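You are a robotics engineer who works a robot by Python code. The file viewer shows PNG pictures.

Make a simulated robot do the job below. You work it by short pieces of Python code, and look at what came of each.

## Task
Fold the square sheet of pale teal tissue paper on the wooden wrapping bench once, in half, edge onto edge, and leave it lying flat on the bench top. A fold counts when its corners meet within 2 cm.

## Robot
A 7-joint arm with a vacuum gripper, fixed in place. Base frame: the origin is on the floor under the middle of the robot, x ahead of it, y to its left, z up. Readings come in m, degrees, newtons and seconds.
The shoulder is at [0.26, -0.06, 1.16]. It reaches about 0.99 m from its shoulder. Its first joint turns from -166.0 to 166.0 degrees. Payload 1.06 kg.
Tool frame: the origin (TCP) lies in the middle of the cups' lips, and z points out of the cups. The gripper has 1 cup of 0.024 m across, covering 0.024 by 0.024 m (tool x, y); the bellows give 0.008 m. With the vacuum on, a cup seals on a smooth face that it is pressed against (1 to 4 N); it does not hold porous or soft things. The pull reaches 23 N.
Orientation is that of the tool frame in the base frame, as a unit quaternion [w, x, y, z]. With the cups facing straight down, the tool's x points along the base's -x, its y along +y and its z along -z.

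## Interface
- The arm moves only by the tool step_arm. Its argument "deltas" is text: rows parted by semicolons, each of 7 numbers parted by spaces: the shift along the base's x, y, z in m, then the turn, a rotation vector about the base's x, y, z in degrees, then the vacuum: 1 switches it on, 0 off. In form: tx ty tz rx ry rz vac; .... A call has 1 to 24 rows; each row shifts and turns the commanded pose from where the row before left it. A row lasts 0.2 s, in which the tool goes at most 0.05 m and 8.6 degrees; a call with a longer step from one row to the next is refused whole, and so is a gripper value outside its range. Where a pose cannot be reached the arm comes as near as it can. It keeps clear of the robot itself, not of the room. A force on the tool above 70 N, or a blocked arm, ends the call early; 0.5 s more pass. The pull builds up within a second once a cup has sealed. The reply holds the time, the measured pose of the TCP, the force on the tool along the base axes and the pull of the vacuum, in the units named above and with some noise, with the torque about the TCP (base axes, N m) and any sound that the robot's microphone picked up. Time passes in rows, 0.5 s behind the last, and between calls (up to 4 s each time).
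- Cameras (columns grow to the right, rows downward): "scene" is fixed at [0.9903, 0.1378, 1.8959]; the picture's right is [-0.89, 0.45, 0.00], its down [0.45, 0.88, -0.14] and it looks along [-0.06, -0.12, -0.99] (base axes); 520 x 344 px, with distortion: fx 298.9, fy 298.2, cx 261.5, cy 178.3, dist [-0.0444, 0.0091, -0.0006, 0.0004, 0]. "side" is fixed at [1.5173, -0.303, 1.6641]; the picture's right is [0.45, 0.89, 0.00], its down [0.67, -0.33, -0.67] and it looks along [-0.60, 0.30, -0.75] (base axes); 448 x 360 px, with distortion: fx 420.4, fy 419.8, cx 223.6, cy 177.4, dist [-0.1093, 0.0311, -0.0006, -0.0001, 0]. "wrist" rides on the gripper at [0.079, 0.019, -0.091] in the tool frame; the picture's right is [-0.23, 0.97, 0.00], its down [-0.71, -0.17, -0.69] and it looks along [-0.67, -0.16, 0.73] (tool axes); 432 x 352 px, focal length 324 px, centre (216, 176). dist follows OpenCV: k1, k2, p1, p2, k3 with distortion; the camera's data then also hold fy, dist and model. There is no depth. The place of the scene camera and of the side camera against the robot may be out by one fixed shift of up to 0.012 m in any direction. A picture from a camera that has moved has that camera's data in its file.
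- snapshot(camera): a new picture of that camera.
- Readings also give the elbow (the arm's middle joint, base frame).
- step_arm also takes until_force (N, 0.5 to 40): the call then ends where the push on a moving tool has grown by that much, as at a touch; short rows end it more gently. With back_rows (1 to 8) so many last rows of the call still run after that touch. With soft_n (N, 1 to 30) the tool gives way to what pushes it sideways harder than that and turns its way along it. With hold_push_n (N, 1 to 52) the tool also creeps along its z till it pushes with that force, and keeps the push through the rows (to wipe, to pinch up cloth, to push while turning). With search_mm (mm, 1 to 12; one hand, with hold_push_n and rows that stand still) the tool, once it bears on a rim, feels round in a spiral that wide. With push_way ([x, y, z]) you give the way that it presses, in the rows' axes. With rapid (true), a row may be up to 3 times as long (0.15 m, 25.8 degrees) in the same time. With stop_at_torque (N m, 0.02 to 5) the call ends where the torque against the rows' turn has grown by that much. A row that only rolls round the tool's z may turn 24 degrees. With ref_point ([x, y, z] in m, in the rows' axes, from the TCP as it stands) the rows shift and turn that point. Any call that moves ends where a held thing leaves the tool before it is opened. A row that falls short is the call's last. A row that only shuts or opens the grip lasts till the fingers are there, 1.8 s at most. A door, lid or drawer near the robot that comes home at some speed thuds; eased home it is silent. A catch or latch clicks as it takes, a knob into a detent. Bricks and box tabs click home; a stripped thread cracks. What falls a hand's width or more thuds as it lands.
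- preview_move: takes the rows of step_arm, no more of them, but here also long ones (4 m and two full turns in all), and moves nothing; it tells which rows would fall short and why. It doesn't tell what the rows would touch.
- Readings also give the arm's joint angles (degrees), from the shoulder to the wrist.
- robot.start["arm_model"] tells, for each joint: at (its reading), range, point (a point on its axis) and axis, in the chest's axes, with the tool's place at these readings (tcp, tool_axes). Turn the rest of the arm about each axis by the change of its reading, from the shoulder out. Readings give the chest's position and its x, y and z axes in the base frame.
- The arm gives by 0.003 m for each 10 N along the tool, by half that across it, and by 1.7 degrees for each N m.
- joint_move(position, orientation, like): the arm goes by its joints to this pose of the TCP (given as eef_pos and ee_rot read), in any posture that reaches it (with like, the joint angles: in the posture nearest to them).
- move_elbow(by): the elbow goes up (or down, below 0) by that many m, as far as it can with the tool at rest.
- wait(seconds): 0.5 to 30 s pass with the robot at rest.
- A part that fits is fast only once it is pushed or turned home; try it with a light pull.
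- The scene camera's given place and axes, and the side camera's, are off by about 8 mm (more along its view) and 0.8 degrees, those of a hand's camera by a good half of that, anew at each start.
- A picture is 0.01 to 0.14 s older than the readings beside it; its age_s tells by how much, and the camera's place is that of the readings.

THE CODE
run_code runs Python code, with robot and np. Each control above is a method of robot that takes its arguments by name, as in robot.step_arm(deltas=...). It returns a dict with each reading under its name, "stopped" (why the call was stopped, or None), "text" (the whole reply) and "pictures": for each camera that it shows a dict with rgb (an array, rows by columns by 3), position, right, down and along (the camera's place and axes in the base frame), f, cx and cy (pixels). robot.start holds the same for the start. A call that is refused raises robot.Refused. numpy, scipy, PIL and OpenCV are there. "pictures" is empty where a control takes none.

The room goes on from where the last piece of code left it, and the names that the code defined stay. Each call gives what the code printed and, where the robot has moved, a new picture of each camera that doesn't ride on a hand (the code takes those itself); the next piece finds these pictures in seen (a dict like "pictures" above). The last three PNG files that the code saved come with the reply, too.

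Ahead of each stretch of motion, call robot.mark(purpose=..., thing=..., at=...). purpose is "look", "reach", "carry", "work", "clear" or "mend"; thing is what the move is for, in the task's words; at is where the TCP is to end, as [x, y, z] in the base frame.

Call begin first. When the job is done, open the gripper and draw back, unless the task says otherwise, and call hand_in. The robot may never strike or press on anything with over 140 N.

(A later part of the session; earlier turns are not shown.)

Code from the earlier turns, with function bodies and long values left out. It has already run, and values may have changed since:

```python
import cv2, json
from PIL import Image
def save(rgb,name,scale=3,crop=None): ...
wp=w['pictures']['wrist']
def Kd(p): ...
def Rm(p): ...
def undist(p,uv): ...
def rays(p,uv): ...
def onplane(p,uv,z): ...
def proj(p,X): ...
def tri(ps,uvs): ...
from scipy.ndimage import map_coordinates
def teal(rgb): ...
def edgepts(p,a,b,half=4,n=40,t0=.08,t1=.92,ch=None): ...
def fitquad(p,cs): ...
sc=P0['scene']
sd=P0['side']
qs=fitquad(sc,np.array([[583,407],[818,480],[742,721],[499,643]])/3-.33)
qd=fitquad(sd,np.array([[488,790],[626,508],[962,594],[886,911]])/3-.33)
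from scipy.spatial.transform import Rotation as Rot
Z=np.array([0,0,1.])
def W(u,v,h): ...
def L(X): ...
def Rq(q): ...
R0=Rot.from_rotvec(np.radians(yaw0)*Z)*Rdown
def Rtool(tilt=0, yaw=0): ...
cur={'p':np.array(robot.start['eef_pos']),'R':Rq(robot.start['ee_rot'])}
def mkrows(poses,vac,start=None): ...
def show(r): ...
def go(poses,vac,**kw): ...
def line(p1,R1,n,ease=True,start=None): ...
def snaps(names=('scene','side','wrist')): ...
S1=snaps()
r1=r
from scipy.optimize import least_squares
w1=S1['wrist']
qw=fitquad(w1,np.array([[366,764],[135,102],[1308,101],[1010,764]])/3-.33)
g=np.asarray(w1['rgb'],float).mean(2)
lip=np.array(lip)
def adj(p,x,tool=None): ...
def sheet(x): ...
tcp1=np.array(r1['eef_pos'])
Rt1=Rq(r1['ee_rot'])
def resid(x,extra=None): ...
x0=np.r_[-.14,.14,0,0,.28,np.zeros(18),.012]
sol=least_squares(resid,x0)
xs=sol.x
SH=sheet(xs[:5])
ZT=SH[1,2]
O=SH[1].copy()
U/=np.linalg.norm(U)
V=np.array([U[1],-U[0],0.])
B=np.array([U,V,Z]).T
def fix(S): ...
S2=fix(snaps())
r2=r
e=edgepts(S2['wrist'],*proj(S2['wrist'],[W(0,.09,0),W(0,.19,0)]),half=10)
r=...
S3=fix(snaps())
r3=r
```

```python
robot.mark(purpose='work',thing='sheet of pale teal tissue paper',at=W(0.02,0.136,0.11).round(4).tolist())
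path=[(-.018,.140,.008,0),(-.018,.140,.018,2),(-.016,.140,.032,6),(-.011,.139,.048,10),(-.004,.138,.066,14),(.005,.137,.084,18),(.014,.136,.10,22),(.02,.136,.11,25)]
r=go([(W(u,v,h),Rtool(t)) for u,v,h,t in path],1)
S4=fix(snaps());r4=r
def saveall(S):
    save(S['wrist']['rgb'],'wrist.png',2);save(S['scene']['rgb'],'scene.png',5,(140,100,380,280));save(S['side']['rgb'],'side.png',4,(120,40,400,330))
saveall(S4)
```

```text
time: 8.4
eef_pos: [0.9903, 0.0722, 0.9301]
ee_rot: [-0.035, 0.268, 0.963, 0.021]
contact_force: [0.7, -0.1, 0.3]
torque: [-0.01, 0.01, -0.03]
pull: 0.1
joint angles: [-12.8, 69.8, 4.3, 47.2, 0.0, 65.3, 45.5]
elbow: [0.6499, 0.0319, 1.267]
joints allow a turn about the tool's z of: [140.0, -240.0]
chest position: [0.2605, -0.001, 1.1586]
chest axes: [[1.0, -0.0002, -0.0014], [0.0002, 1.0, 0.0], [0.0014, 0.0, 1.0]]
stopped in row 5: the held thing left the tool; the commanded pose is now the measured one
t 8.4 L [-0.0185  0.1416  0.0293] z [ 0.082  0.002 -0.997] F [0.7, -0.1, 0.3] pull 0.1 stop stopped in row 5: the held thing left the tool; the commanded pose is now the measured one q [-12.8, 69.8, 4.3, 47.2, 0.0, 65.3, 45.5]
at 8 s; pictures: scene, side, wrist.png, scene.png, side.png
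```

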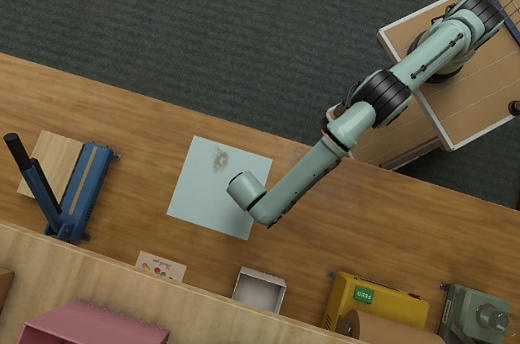

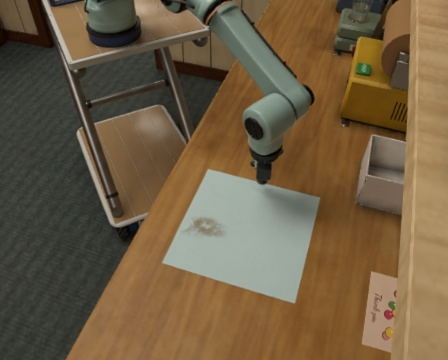

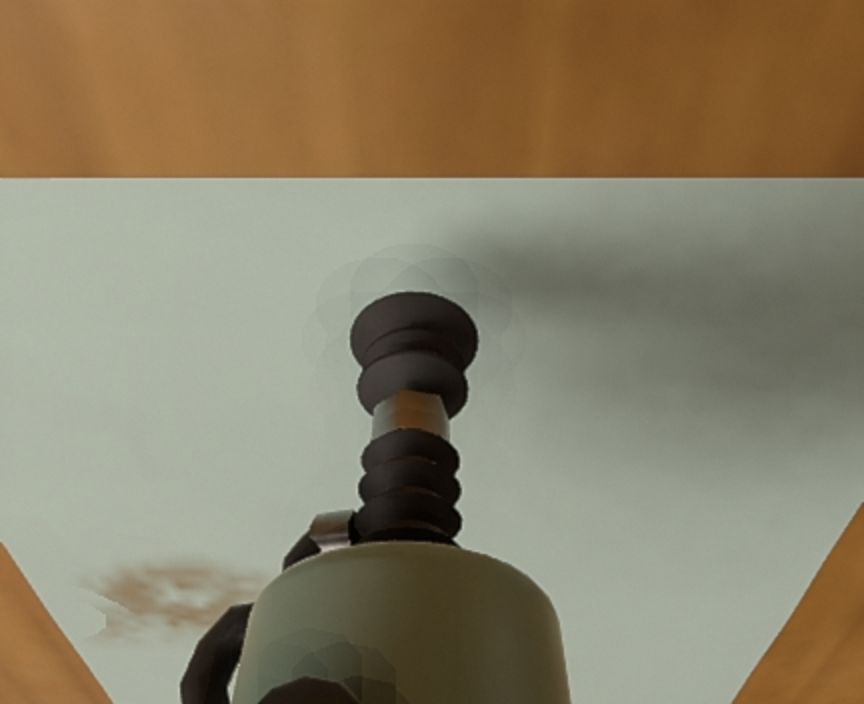

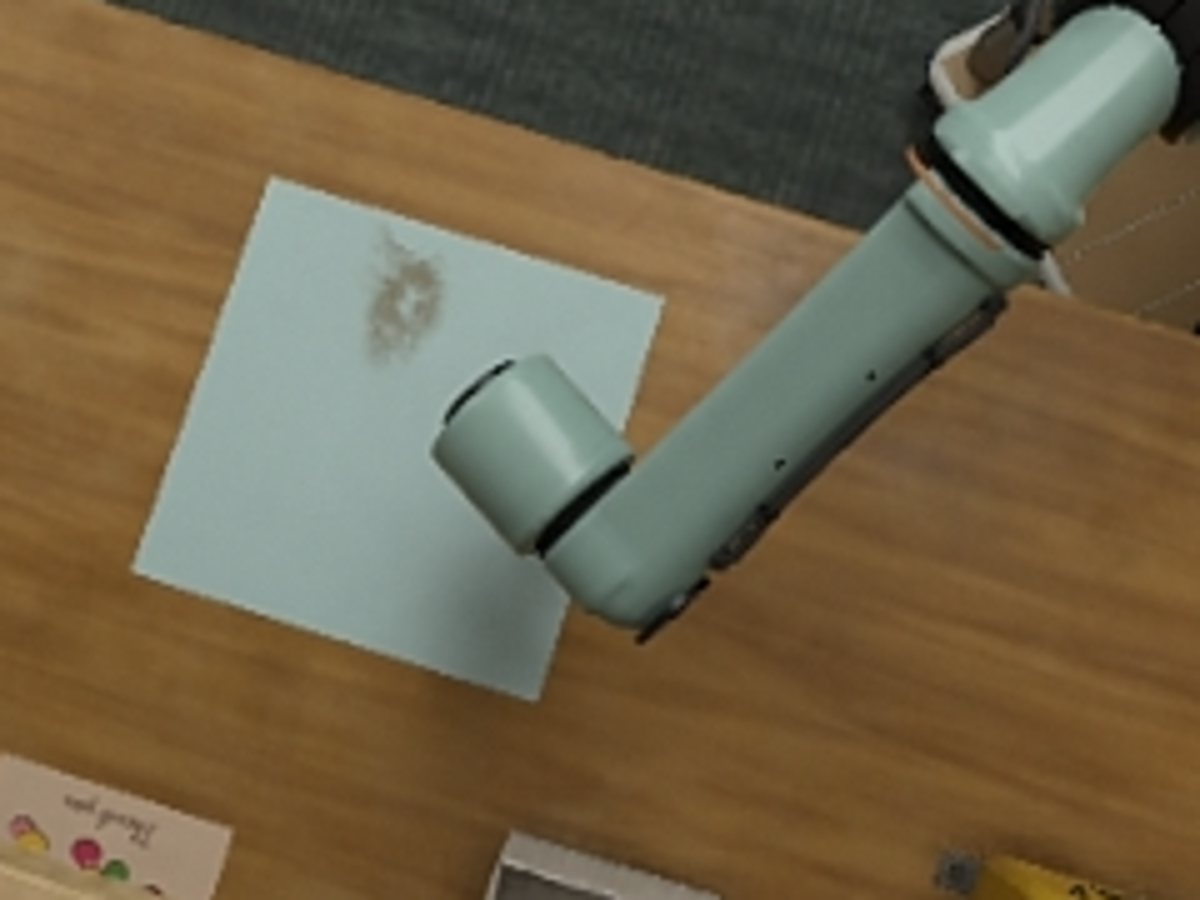

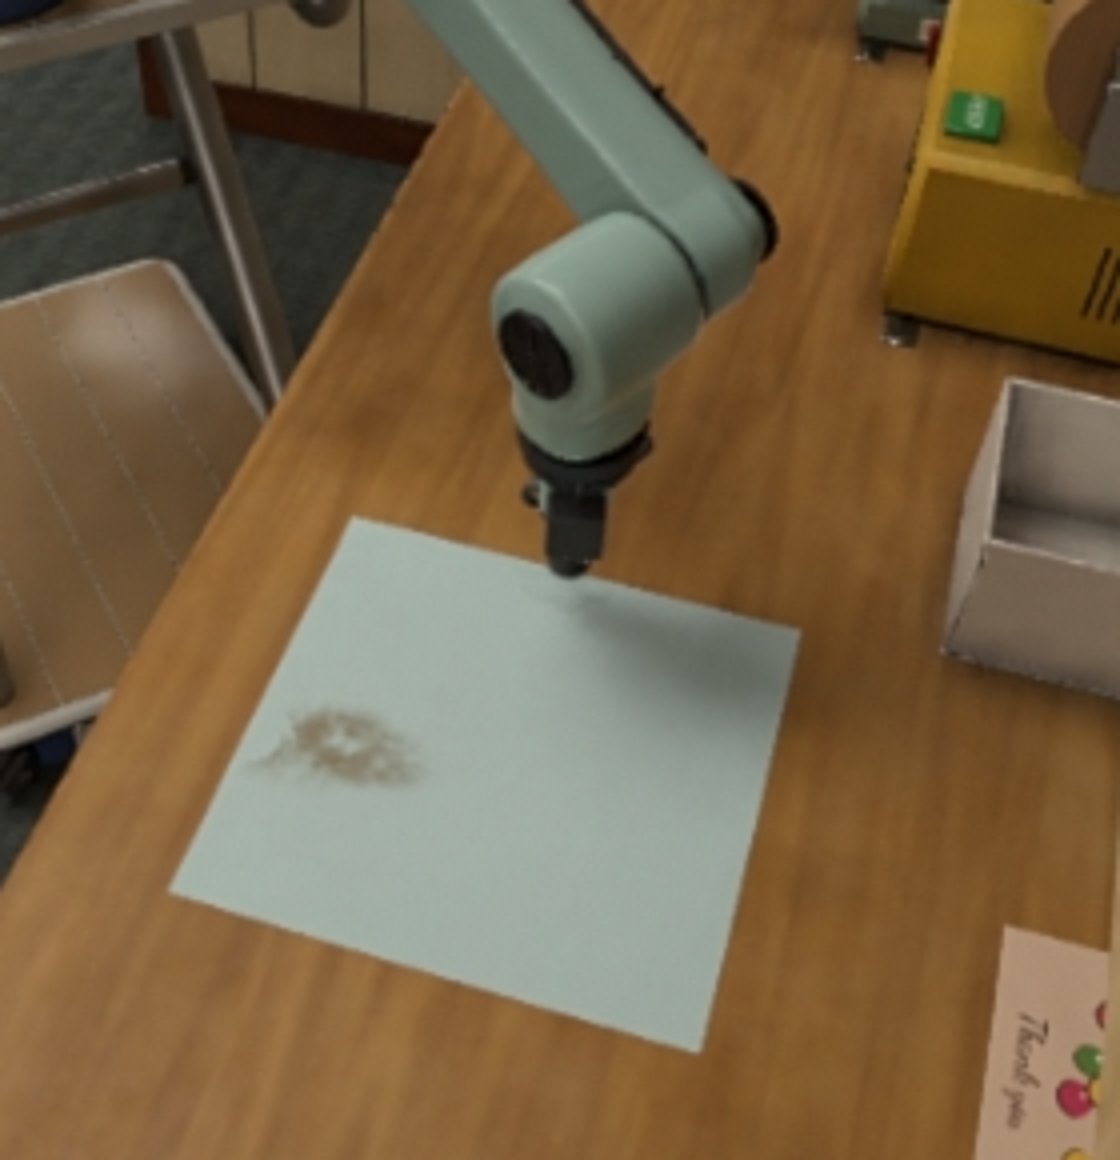

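```python
def rect(p,u0=-.32,u1=.04,v0=-.04,v1=.32,res=.0005,h=0):
    us=np.arange(u0,u1,res);vs=np.arange(v0,v1,res)
    uu,vv=np.meshgrid(us,vs[::-1]);X=O+uu[...,None]*U+vv[...,None]*V+h*Z
    px=proj(p,X.reshape(-1,3)).reshape(uu.shape+(2,)).astype(np.float32)
    return cv2.remap(np.asarray(p['rgb']),px[...,0],px[...,1],cv2.INTER_CUBIC)
for nm,S in (('S2',S2),('S3',S3),('S4',S4)):
    q=fitquad(S['side'],qd); print(nm,'side',L(onplane(S['side'],q,ZT))[:,:2].round(4).tolist())
    e=edgepts(S['wrist'],*proj(S['wrist'],[W(0,.09,0),W(0,.19,0)]),half=10)
    print(L(onplane(S['wrist'],e,ZT))[::6,:2].round(4).tolist())
im=np.hstack([rect(S['side'],res=.0007) for S in (S2,S3,S4)]);im2=np.hstack([rect(S['scene'],res=.0007) for S in (S2,S3,S4)])
Image.fromarray(np.vstack([im,im2])).save('a.png')
def stretch(a,lo,hi): return np.clip((a.astype(float)-lo)/(hi-lo)*255,0,255).astype(np.uint8)
save(stretch(np.asarray(S3['wrist']['rgb']),120,215),'b.png',3)
save(stretch(np.asarray(S4['wrist']['rgb']),110,205),'c.png',3)
```

```text
S2 side [[-0.2806, -0.0002], [0.0003, -0.0001], [0.0009, 0.2808], [-0.2806, 0.2806]]
[[0.0003, 0.0981], [0.0002, 0.111], [0.0002, 0.1239], [0.0002, 0.1368], [0.0002, 0.1497], [0.0004, 0.1626], [0.0003, 0.1755]]
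S3 side [[-0.2801, -0.0008], [0.0, -0.0008], [0.0005, 0.2801], [-0.2802, 0.28]]
[[0.0006, 0.0982], [0.0006, 0.1111], [0.0005, 0.1239], [0.0007, 0.1368], [0.0007, 0.1497], [0.0004, 0.1626], [0.0003, 0.1755]]
S4 side [[-0.2801, -0.0011], [-0.0001, -0.001], [0.0009, 0.2795], [-0.2798, 0.2798]]
[[0.0007, 0.0981], [0.0007, 0.111], [0.0007, 0.1239], [0.0007, 0.1368], [0.0008, 0.1497], [0.0008, 0.1626], [0.0009, 0.1754]]
at 8 s; pictures: a.png, b.png, c.png
```

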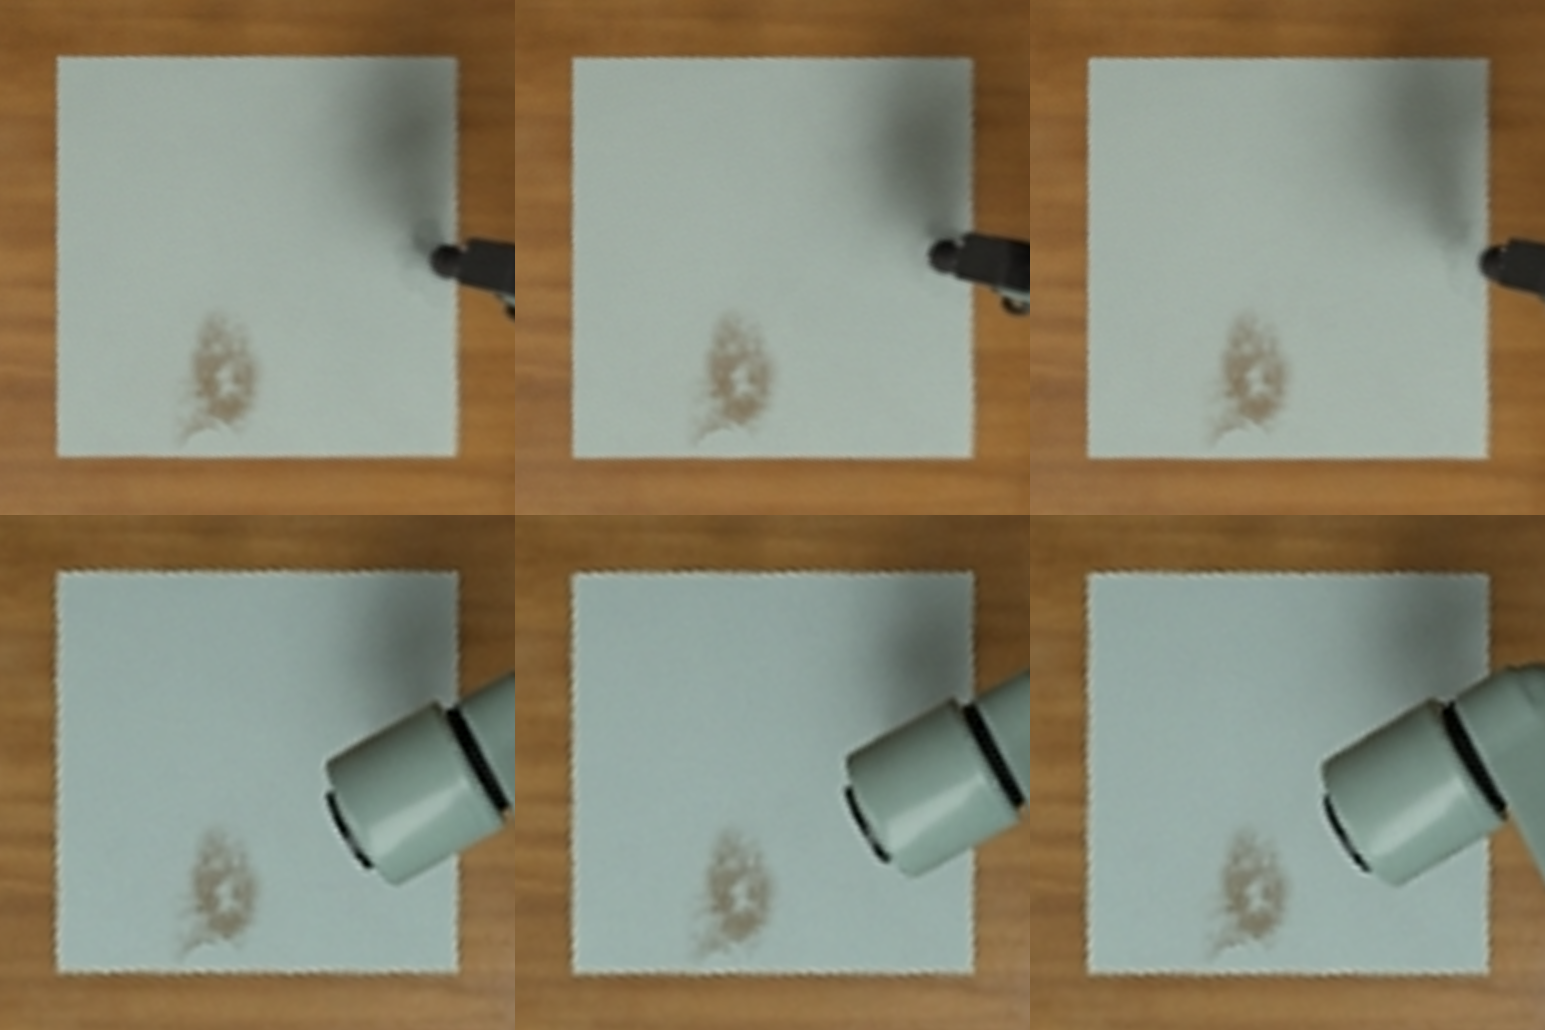

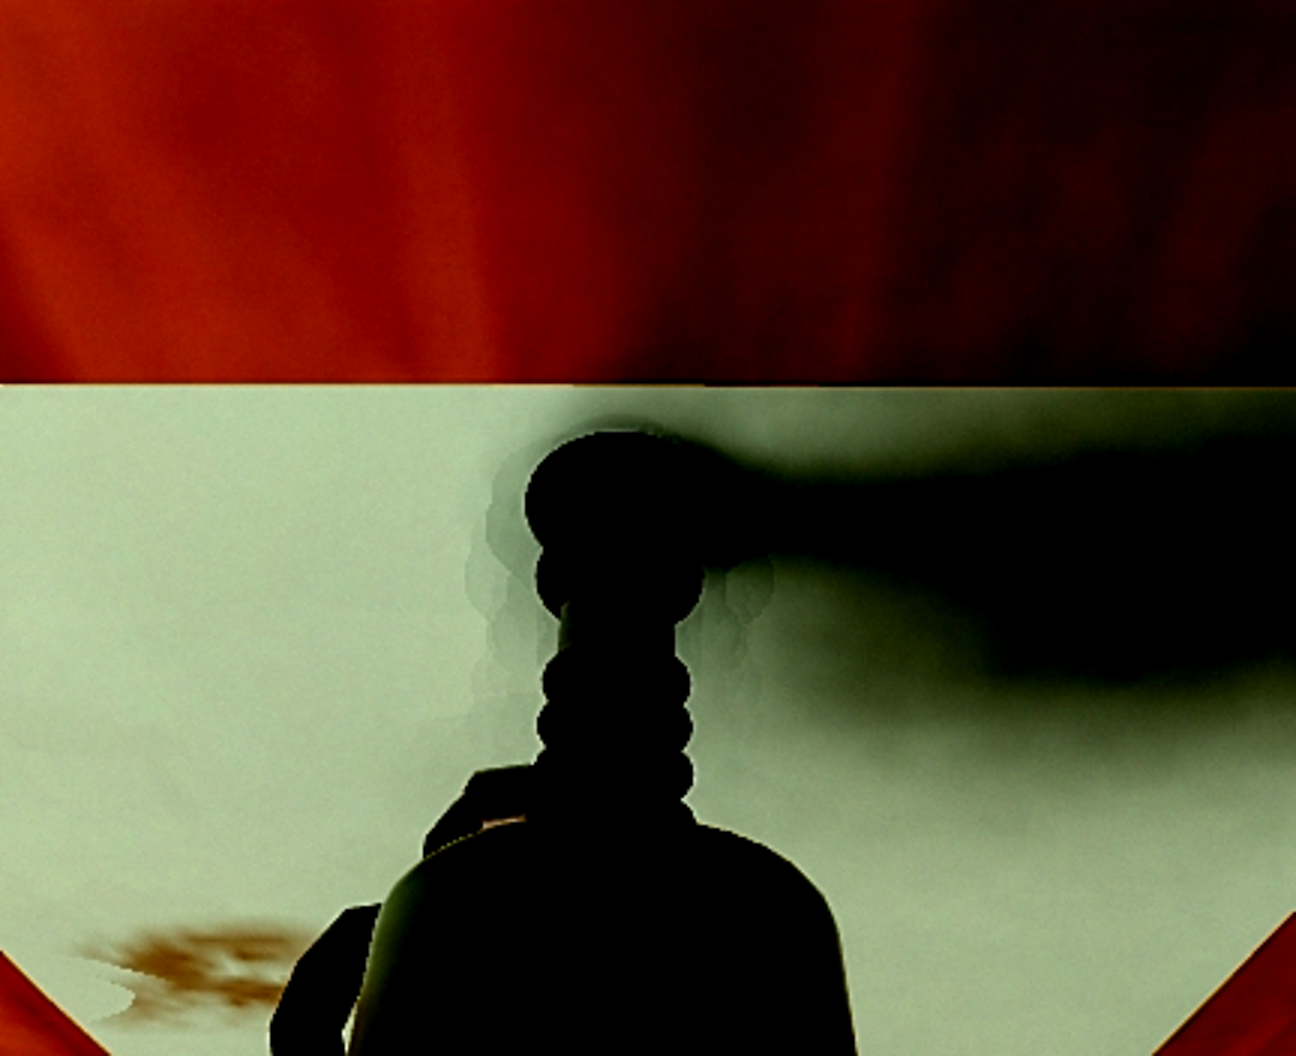

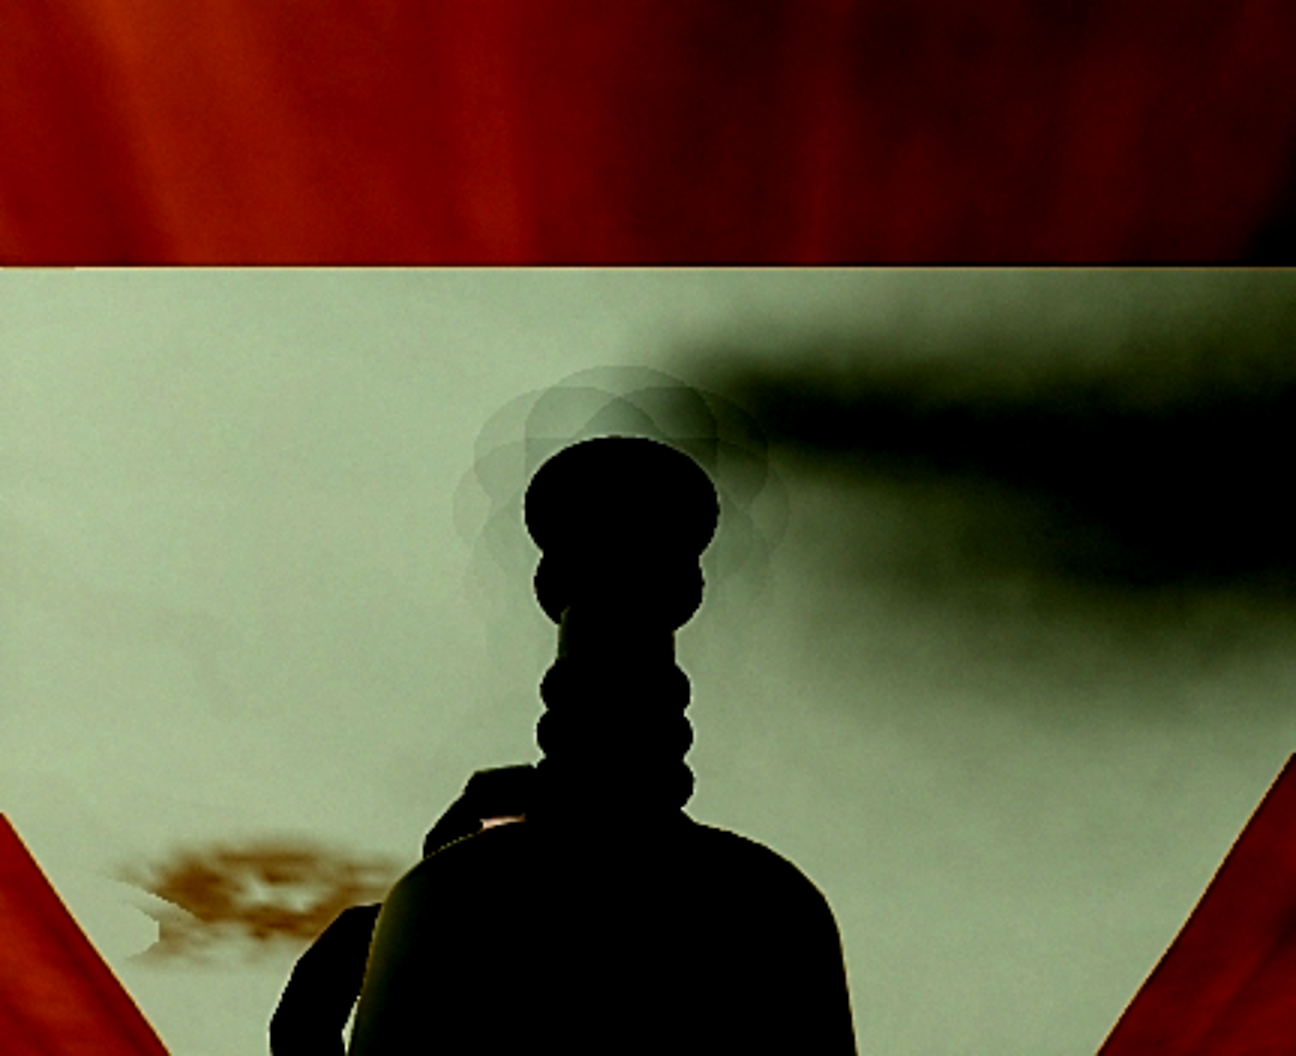

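```python
import time
F0=fix({'scene':sc,'side':sd,'wrist':wp});F1=fix(S1)
print('shoulder',L([.26,-.06,1.16]).round(3))
for nm,p,a,b in (('scene',F0['scene'],(100,82),(300,141)),('side',F0['side'],(80,337),(150,205))):
    a_=np.asarray(p['rgb'],float);e=edgepts(p,a,b,ch=a_[...,0]-a_[...,2],half=5);print(nm,L(onplane(p,e,ZT))[::5,:2].round(4).tolist())
p=F1['wrist'];a_=np.asarray(p['rgb'],float);e=edgepts(p,(3,157),(80,291),ch=a_[...,0]-a_[...,2],half=5);print(L(onplane(p,e,ZT))[::5,:2].round(4).tolist())
for nm,a,b in [('cart corner -y',(1137,92),(211,192)),('cart corner +y',(1358,450),(628,85))]:
    X,r=tri([F0['scene'],F0['side']],[np.array(a)/3,np.array(b)/3]);print(nm,X.round(3),L(X).round(3),np.round(r,3))
# bench front in the first wrist picture
ve=-0.093
for nm,uv in (('top edge',(860,330)),('top lower',(860,290)),('top lower2',(510,556))):
    rr=rays(F0['wrist'],[np.array(uv)/2])[0]@B;o=L(F0['wrist']['position']);print(nm,(o+rr*(ve-o[1])/rr[1]).round(3))
print(r3['pictures'].keys())
save(wp['rgb'],'a.png',3)
ims=[]
for rr in (r2,r3,r4):
    if 'side' in rr['pictures']: ims.append(rect(fix({'side':rr['pictures']['side']})['side'],res=.0007))
if ims: Image.fromarray(np.hstack(ims)).save('b.png')
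```

```text
shoulder [ 0.403 -0.469  0.259]
scene [[-0.6001, -0.085], [-0.5179, -0.0847], [-0.437, -0.0851], [-0.3571, -0.0844], [-0.2783, -0.0843], [-0.2004, -0.0845], [-0.1232, -0.0844], [-0.0467, -0.0848]]
side [[-0.4536, -0.0837], [-0.4237, -0.0838], [-0.3926, -0.0834], [-0.3602, -0.0833], [-0.3264, -0.0831], [-0.291, -0.0834], [-0.254, -0.0837], [-0.2151, -0.084]]
[[-0.1286, -0.0813], [-0.1483, -0.0812], [-0.1697, -0.081], [-0.1933, -0.0813], [-0.2189, -0.081], [-0.2474, -0.0813], [-0.2788, -0.0814], [-0.3136, -0.0813]]
cart corner -y [ 0.36  -0.229  0.963] [ 0.214 -0.518  0.062] [0.002 0.002]
cart corner +y [0.36  0.234 0.965] [ 0.541 -0.191  0.064] [0. 0.]
top edge [-0.033 -0.093 -0.002]
top lower [-0.021 -0.093 -0.023]
top lower2 [-0.339 -0.093 -0.021]
dict_keys([])
at 8 s; pictures: a.png
```

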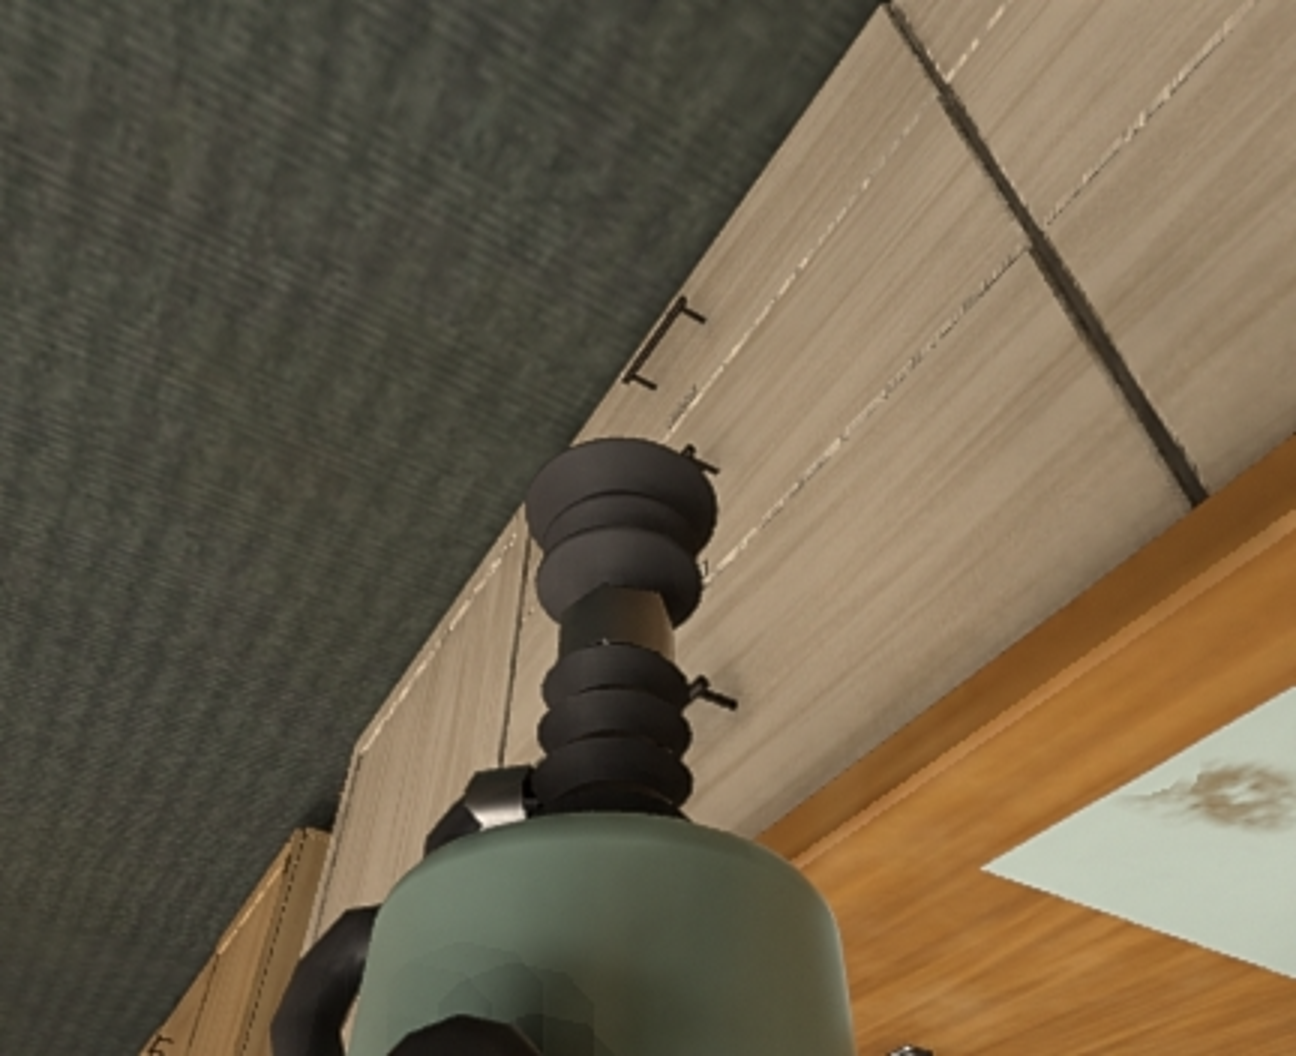

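```python
robot.mark(purpose='mend',thing='sheet of pale teal tissue paper',at=W(-0.078,0.078,0.001).round(4).tolist())
ps=line(W(-.079,.079,.009),R0,5)
r=go(ps,0)
r=go(line(W(-.079,.079,-.005),R0,7,ease=False),0,until_force=2.5)
r=robot.wait(seconds=1.0);show(r);print(r['torque'])
S5=fix(snaps());r5=r
save(S5['wrist']['rgb'],'wrist.png',2)
```

```text
t 9.7 L [-0.078   0.0782  0.0097] z [ 0.002  0.003 -1.   ] F [0.8, 0.6, 0.6] pull 0.0 stop None q [-8.6, 67.6, 0.7, 56.1, -0.6, 56.2, 40.4]
time: 12.2
eef_pos: [0.9884, -0.0149, 0.8973]
ee_rot: [-0.001, 0.268, 0.964, 0.001]
contact_force: [0.1, 0.1, 2.0]
torque: [0.0, 0.01, 0.0]
pull: 0.0
joint angles: [-8.5, 68.9, 0.8, 55.5, -0.7, 55.5, 40.4]
elbow: [0.6533, 0.0017, 1.2715]
joints allow a turn about the tool's z of: [150.0, -240.0]
chest position: [0.2604, -0.0011, 1.1586]
chest axes: [[1.0, 0.0, -0.0013], [0.0, 1.0, 0.0001], [0.0013, -0.0001, 1.0]]
stopped in row 7: the force on the tool changed by as much as was asked; the commanded pose now lies on the row's line, as far along as the tool got
t 12.2 L [-0.0788  0.0788 -0.0035] z [ 0.003  0.001 -1.   ] F [0.1, 0.1, 2.0] pull 0.0 stop stopped in row 7: the force on the tool changed by as much as was asked; the commanded pose now lies on the row's line, as far along as the tool got q [-8.5, 68.9, 0.8, 55.5, -0.7, 55.5, 40.4]
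t 13.2 L [-0.0788  0.0788 -0.0036] z [ 0.003  0.001 -1.   ] F [-0.4, -0.1, 3.1] pull 0.1 stop None q [-8.5, 68.9, 0.8, 55.5, -0.7, 55.5, 40.4]
[0.04, -0.01, -0.02]
at 13 s; pictures: scene, side, wrist.png
```

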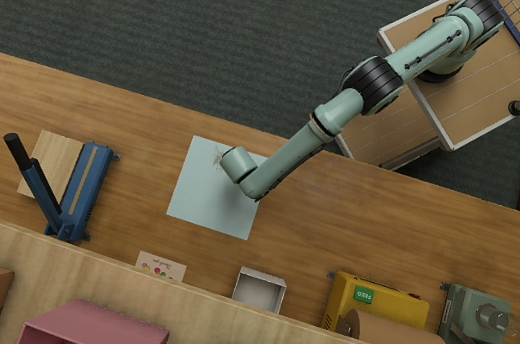

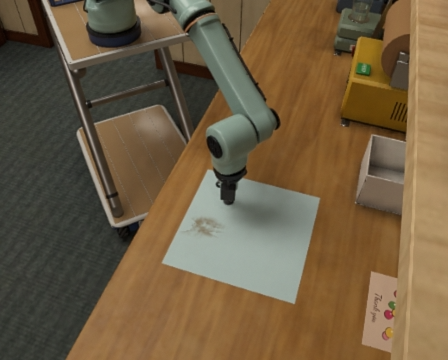

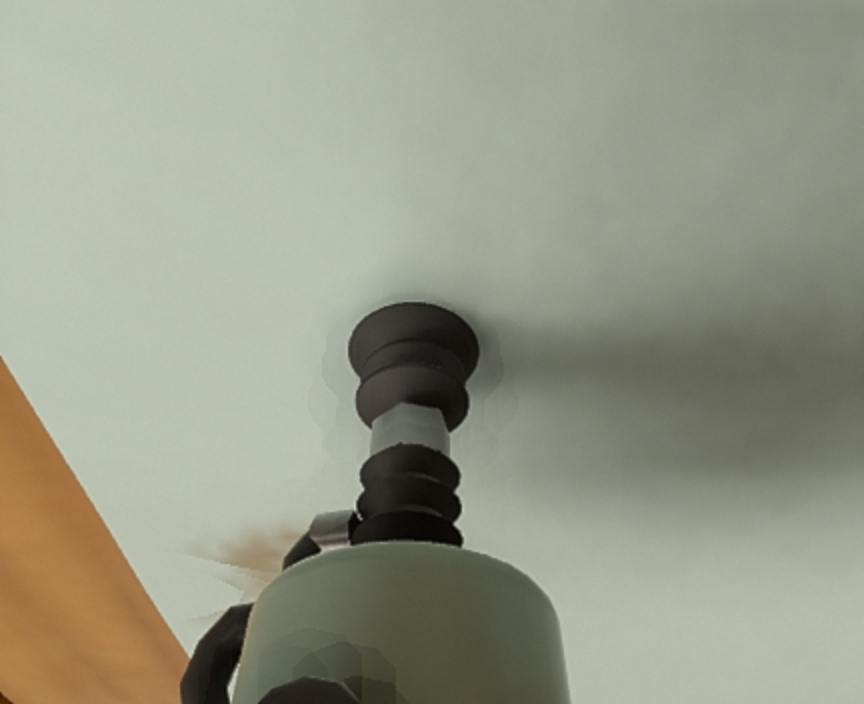

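```python
p0=cur['p'].copy();Rc=cur['R']
r=go([(p0,Rc)]*3,1)
r=go([(p0+Z*0.002*i,Rc) for i in range(1,8)],1,until_force=7)
print(r['text'])
S6=fix(snaps());r6=r
save(S6['wrist']['rgb'],'wrist.png',2)
```

```text
t 14.7 L [-0.0783  0.0793 -0.0024] z [-0.004  0.005 -1.   ] F [-2.1, -0.2, 8.7] pull 23.0 stop None q [-8.7, 68.7, 0.5, 55.9, -0.8, 55.0, 40.5]
time: 15.4
eef_pos: [0.9871, -0.0154, 0.8986]
ee_rot: [0.003, 0.269, 0.963, 0.001]
contact_force: [-0.9, 0.3, -2.3]
torque: [-0.02, 0.03, 0.0]
pull: 22.9
joint angles: [-8.7, 68.6, 0.6, 56.0, -0.7, 55.1, 40.5]
elbow: [0.6556, -0.0007, 1.2742]
joints allow a turn about the tool's z of: [150.0, -240.0]
chest position: [0.2615, 0.0002, 1.1599]
chest axes: [[1.0, 0.0, -0.0009], [0.0, 1.0, 0.0001], [0.0009, -0.0001, 1.0]]
stopped in row 1: the force on the tool changed by as much as was asked; the commanded pose now lies on the row's line, as far along as the tool got
t 15.4 L [-0.0782  0.0775 -0.0022] z [-0.004  0.005 -1.   ] F [-0.9, 0.3, -2.3] pull 22.9 stop stopped in row 1: the force on the tool changed by as much as was asked; the commanded pose now lies on the row's line, as far along as the tool got q [-8.7, 68.6, 0.6, 56.0, -0.7, 55.1, 40.5]
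time: 15.4
eef_pos: [0.9871, -0.0154, 0.8986]
ee_rot: [0.003, 0.269, 0.963, 0.001]
contact_force: [-0.9, 0.3, -2.3]
torque: [-0.02, 0.03, 0.0]
pull: 22.9
joint angles: [-8.7, 68.6, 0.6, 56.0, -0.7, 55.1, 40.5]
elbow: [0.6556, -0.0007, 1.2742]
joints allow a turn about the tool's z of: [150.0, -240.0]
chest position: [0.2615, 0.0002, 1.1599]
chest axes: [[1.0, 0.0, -0.0009], [0.0, 1.0, 0.0001], [0.0009, -0.0001, 1.0]]
stopped in row 1: the force on the tool changed by as much as was asked; the commanded pose now lies on the row's line, as far along as the tool got
at 15 s; pictures: scene, side, wrist.png
```

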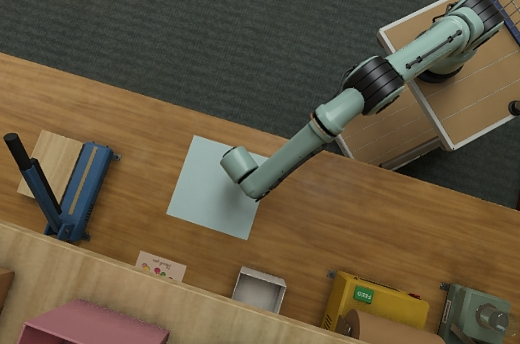

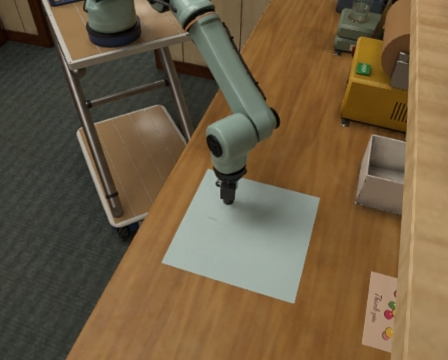

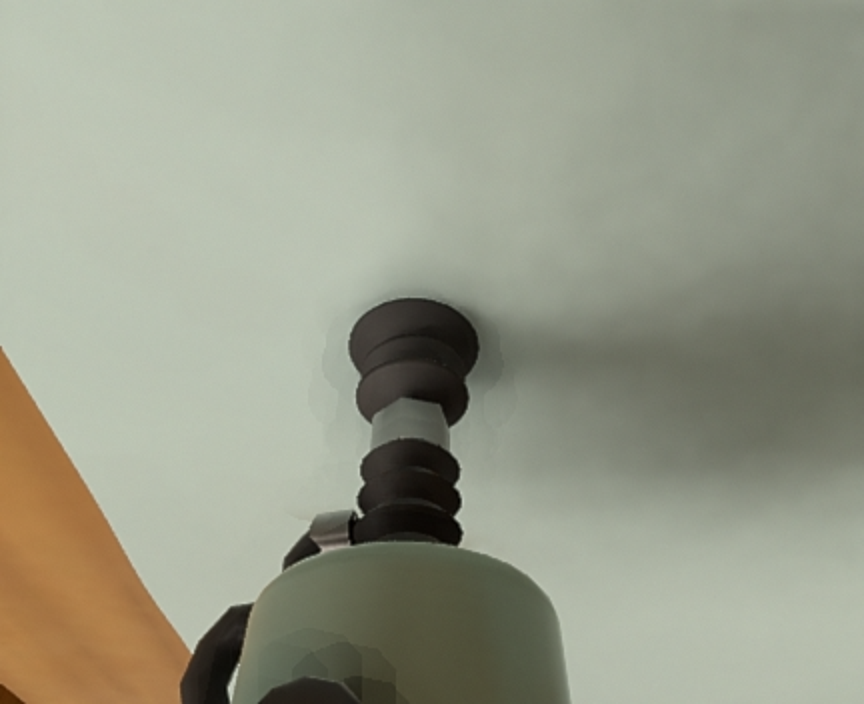

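```python
robot.mark(purpose='work',thing='sheet of pale teal tissue paper',at=W(0.068,-0.066,-0.002).round(4).tolist())
p0=cur['p'].copy();Rc=cur['R']
ps=[(p0,Rc),(p0-Z*0.0005,Rc)]+line(W(-.038,.038,-.003),R0,6,start=(p0-Z*0.0005,Rc))
r=go(ps,0)
S7=fix(snaps());r7=r
def saveall(S):
    save(S['wrist']['rgb'],'wrist.png',2);save(S['scene']['rgb'],'scene.png',5,(150,70,390,260));save(S['side']['rgb'],'side.png',4,(90,40,370,310))
saveall(S7)
```

```text
t 17.9 L [-0.0385  0.0379 -0.0018] z [ 0.001 -0.007 -1.   ] F [-0.1, -0.7, 2.8] pull 0.0 stop None q [-10.7, 61.1, -1.8, 73.2, 2.0, 46.1, 40.1]
at 18 s; pictures: scene, side, wrist.png, scene.png, side.png
```

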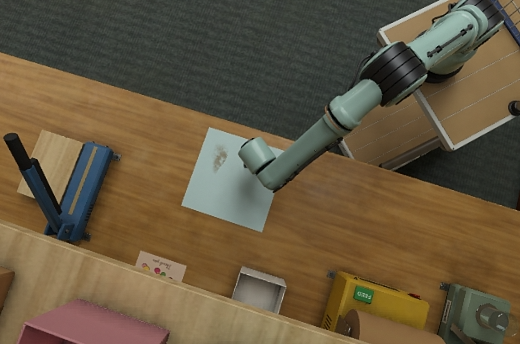

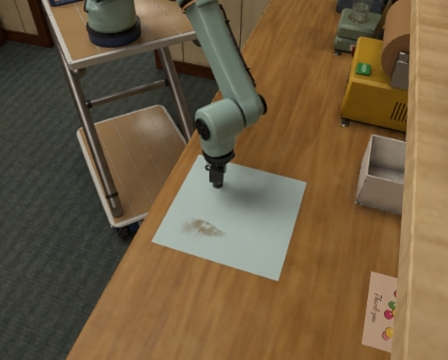

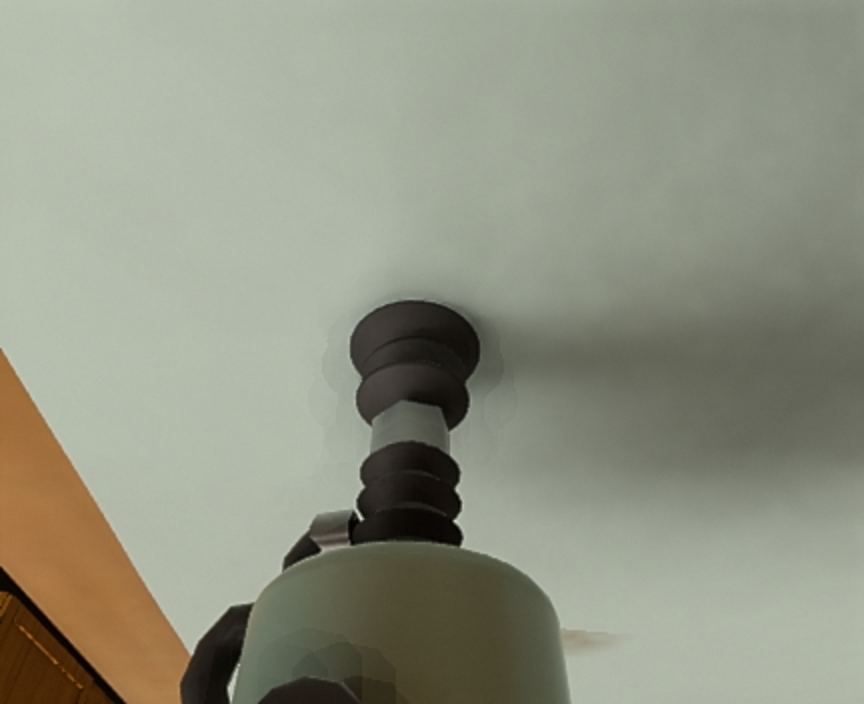

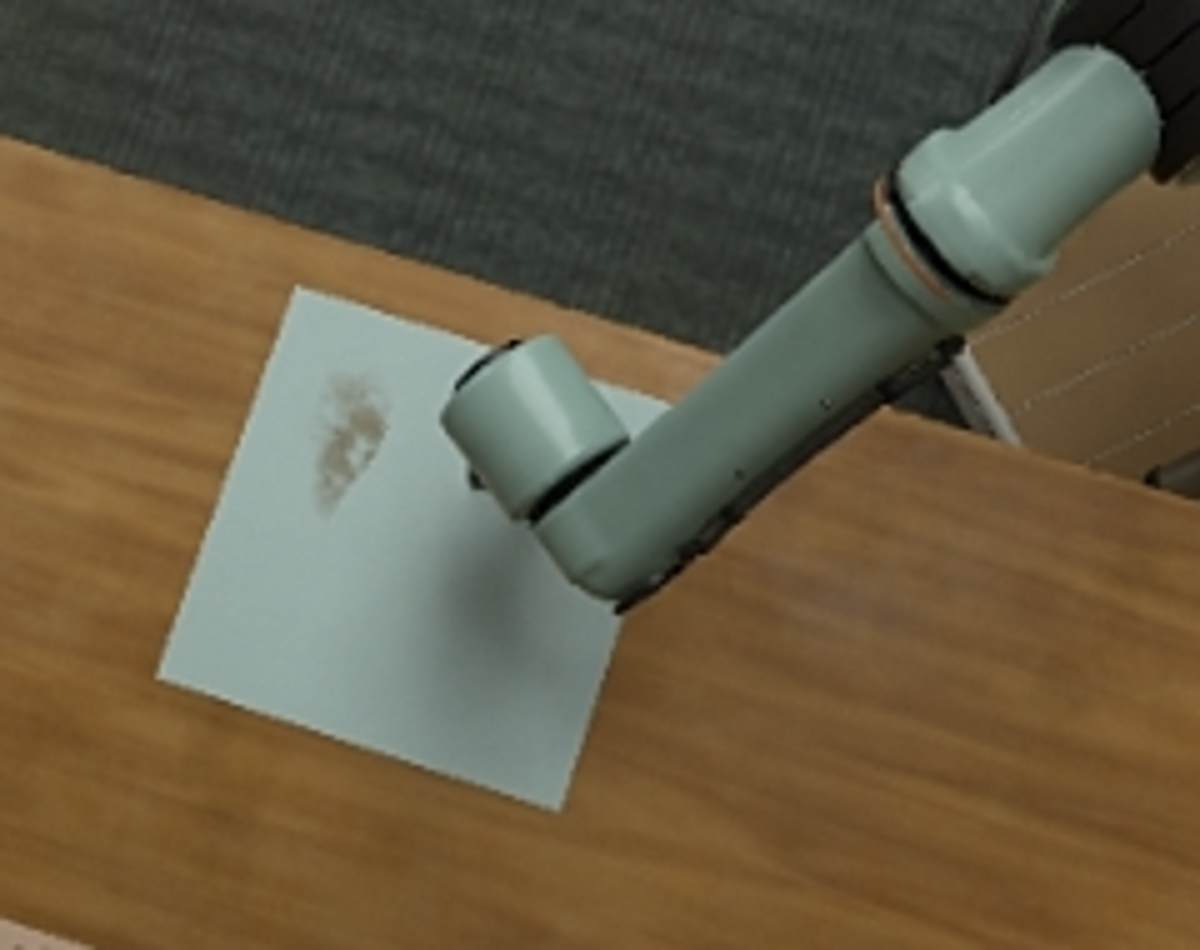

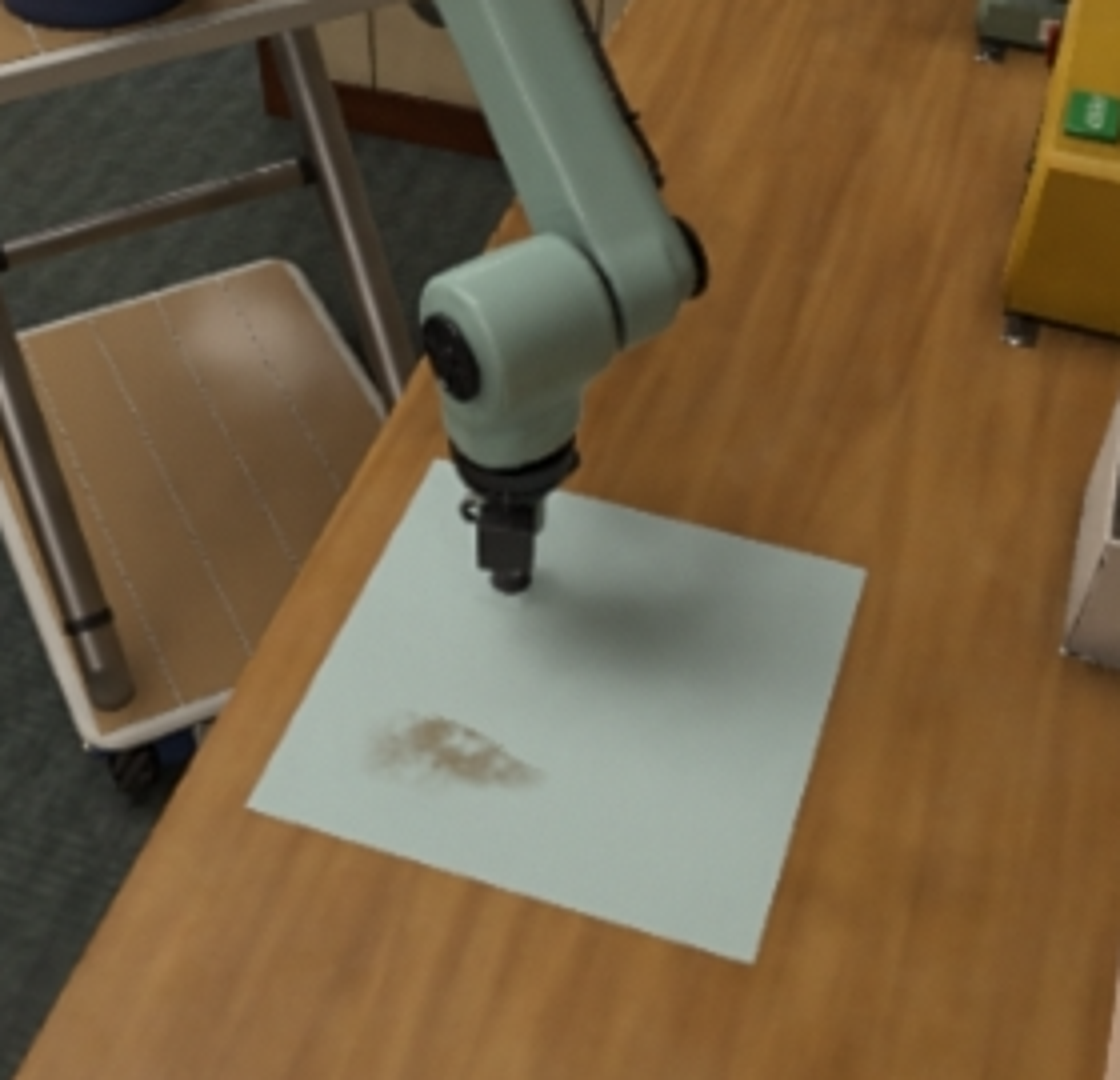

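```python
g=np.array([W(-.24,-.04,0),W(.04,-.04,0),W(.04,.24,0),W(-.24,.24,0)])
print(L(onplane(S7['side'],np.array([[247,806],[435,460],[867,570],[754,964]])/4+[90,40]-.375,ZT)).round(4))
r=go(line(W(.067,-.067,-.003),R0,10),0)
S8=fix(snaps());r8=r
saveall(S8)
```

```text
[[-0.2392 -0.042   0.    ]
 [ 0.0377 -0.0396 -0.    ]
 [ 0.0363  0.2398  0.    ]
 [-0.2422  0.2377  0.    ]]
t 20.2 L [ 0.0649 -0.0657 -0.0033] z [ 0.002 -0.005 -1.   ] F [0.6, 0.1, 1.7] pull 0.1 stop None q [-15.9, 47.8, -4.7, 106.3, 7.5, 26.5, 37.7]
at 20 s; pictures: scene, side, wrist.png, scene.png, side.png
```

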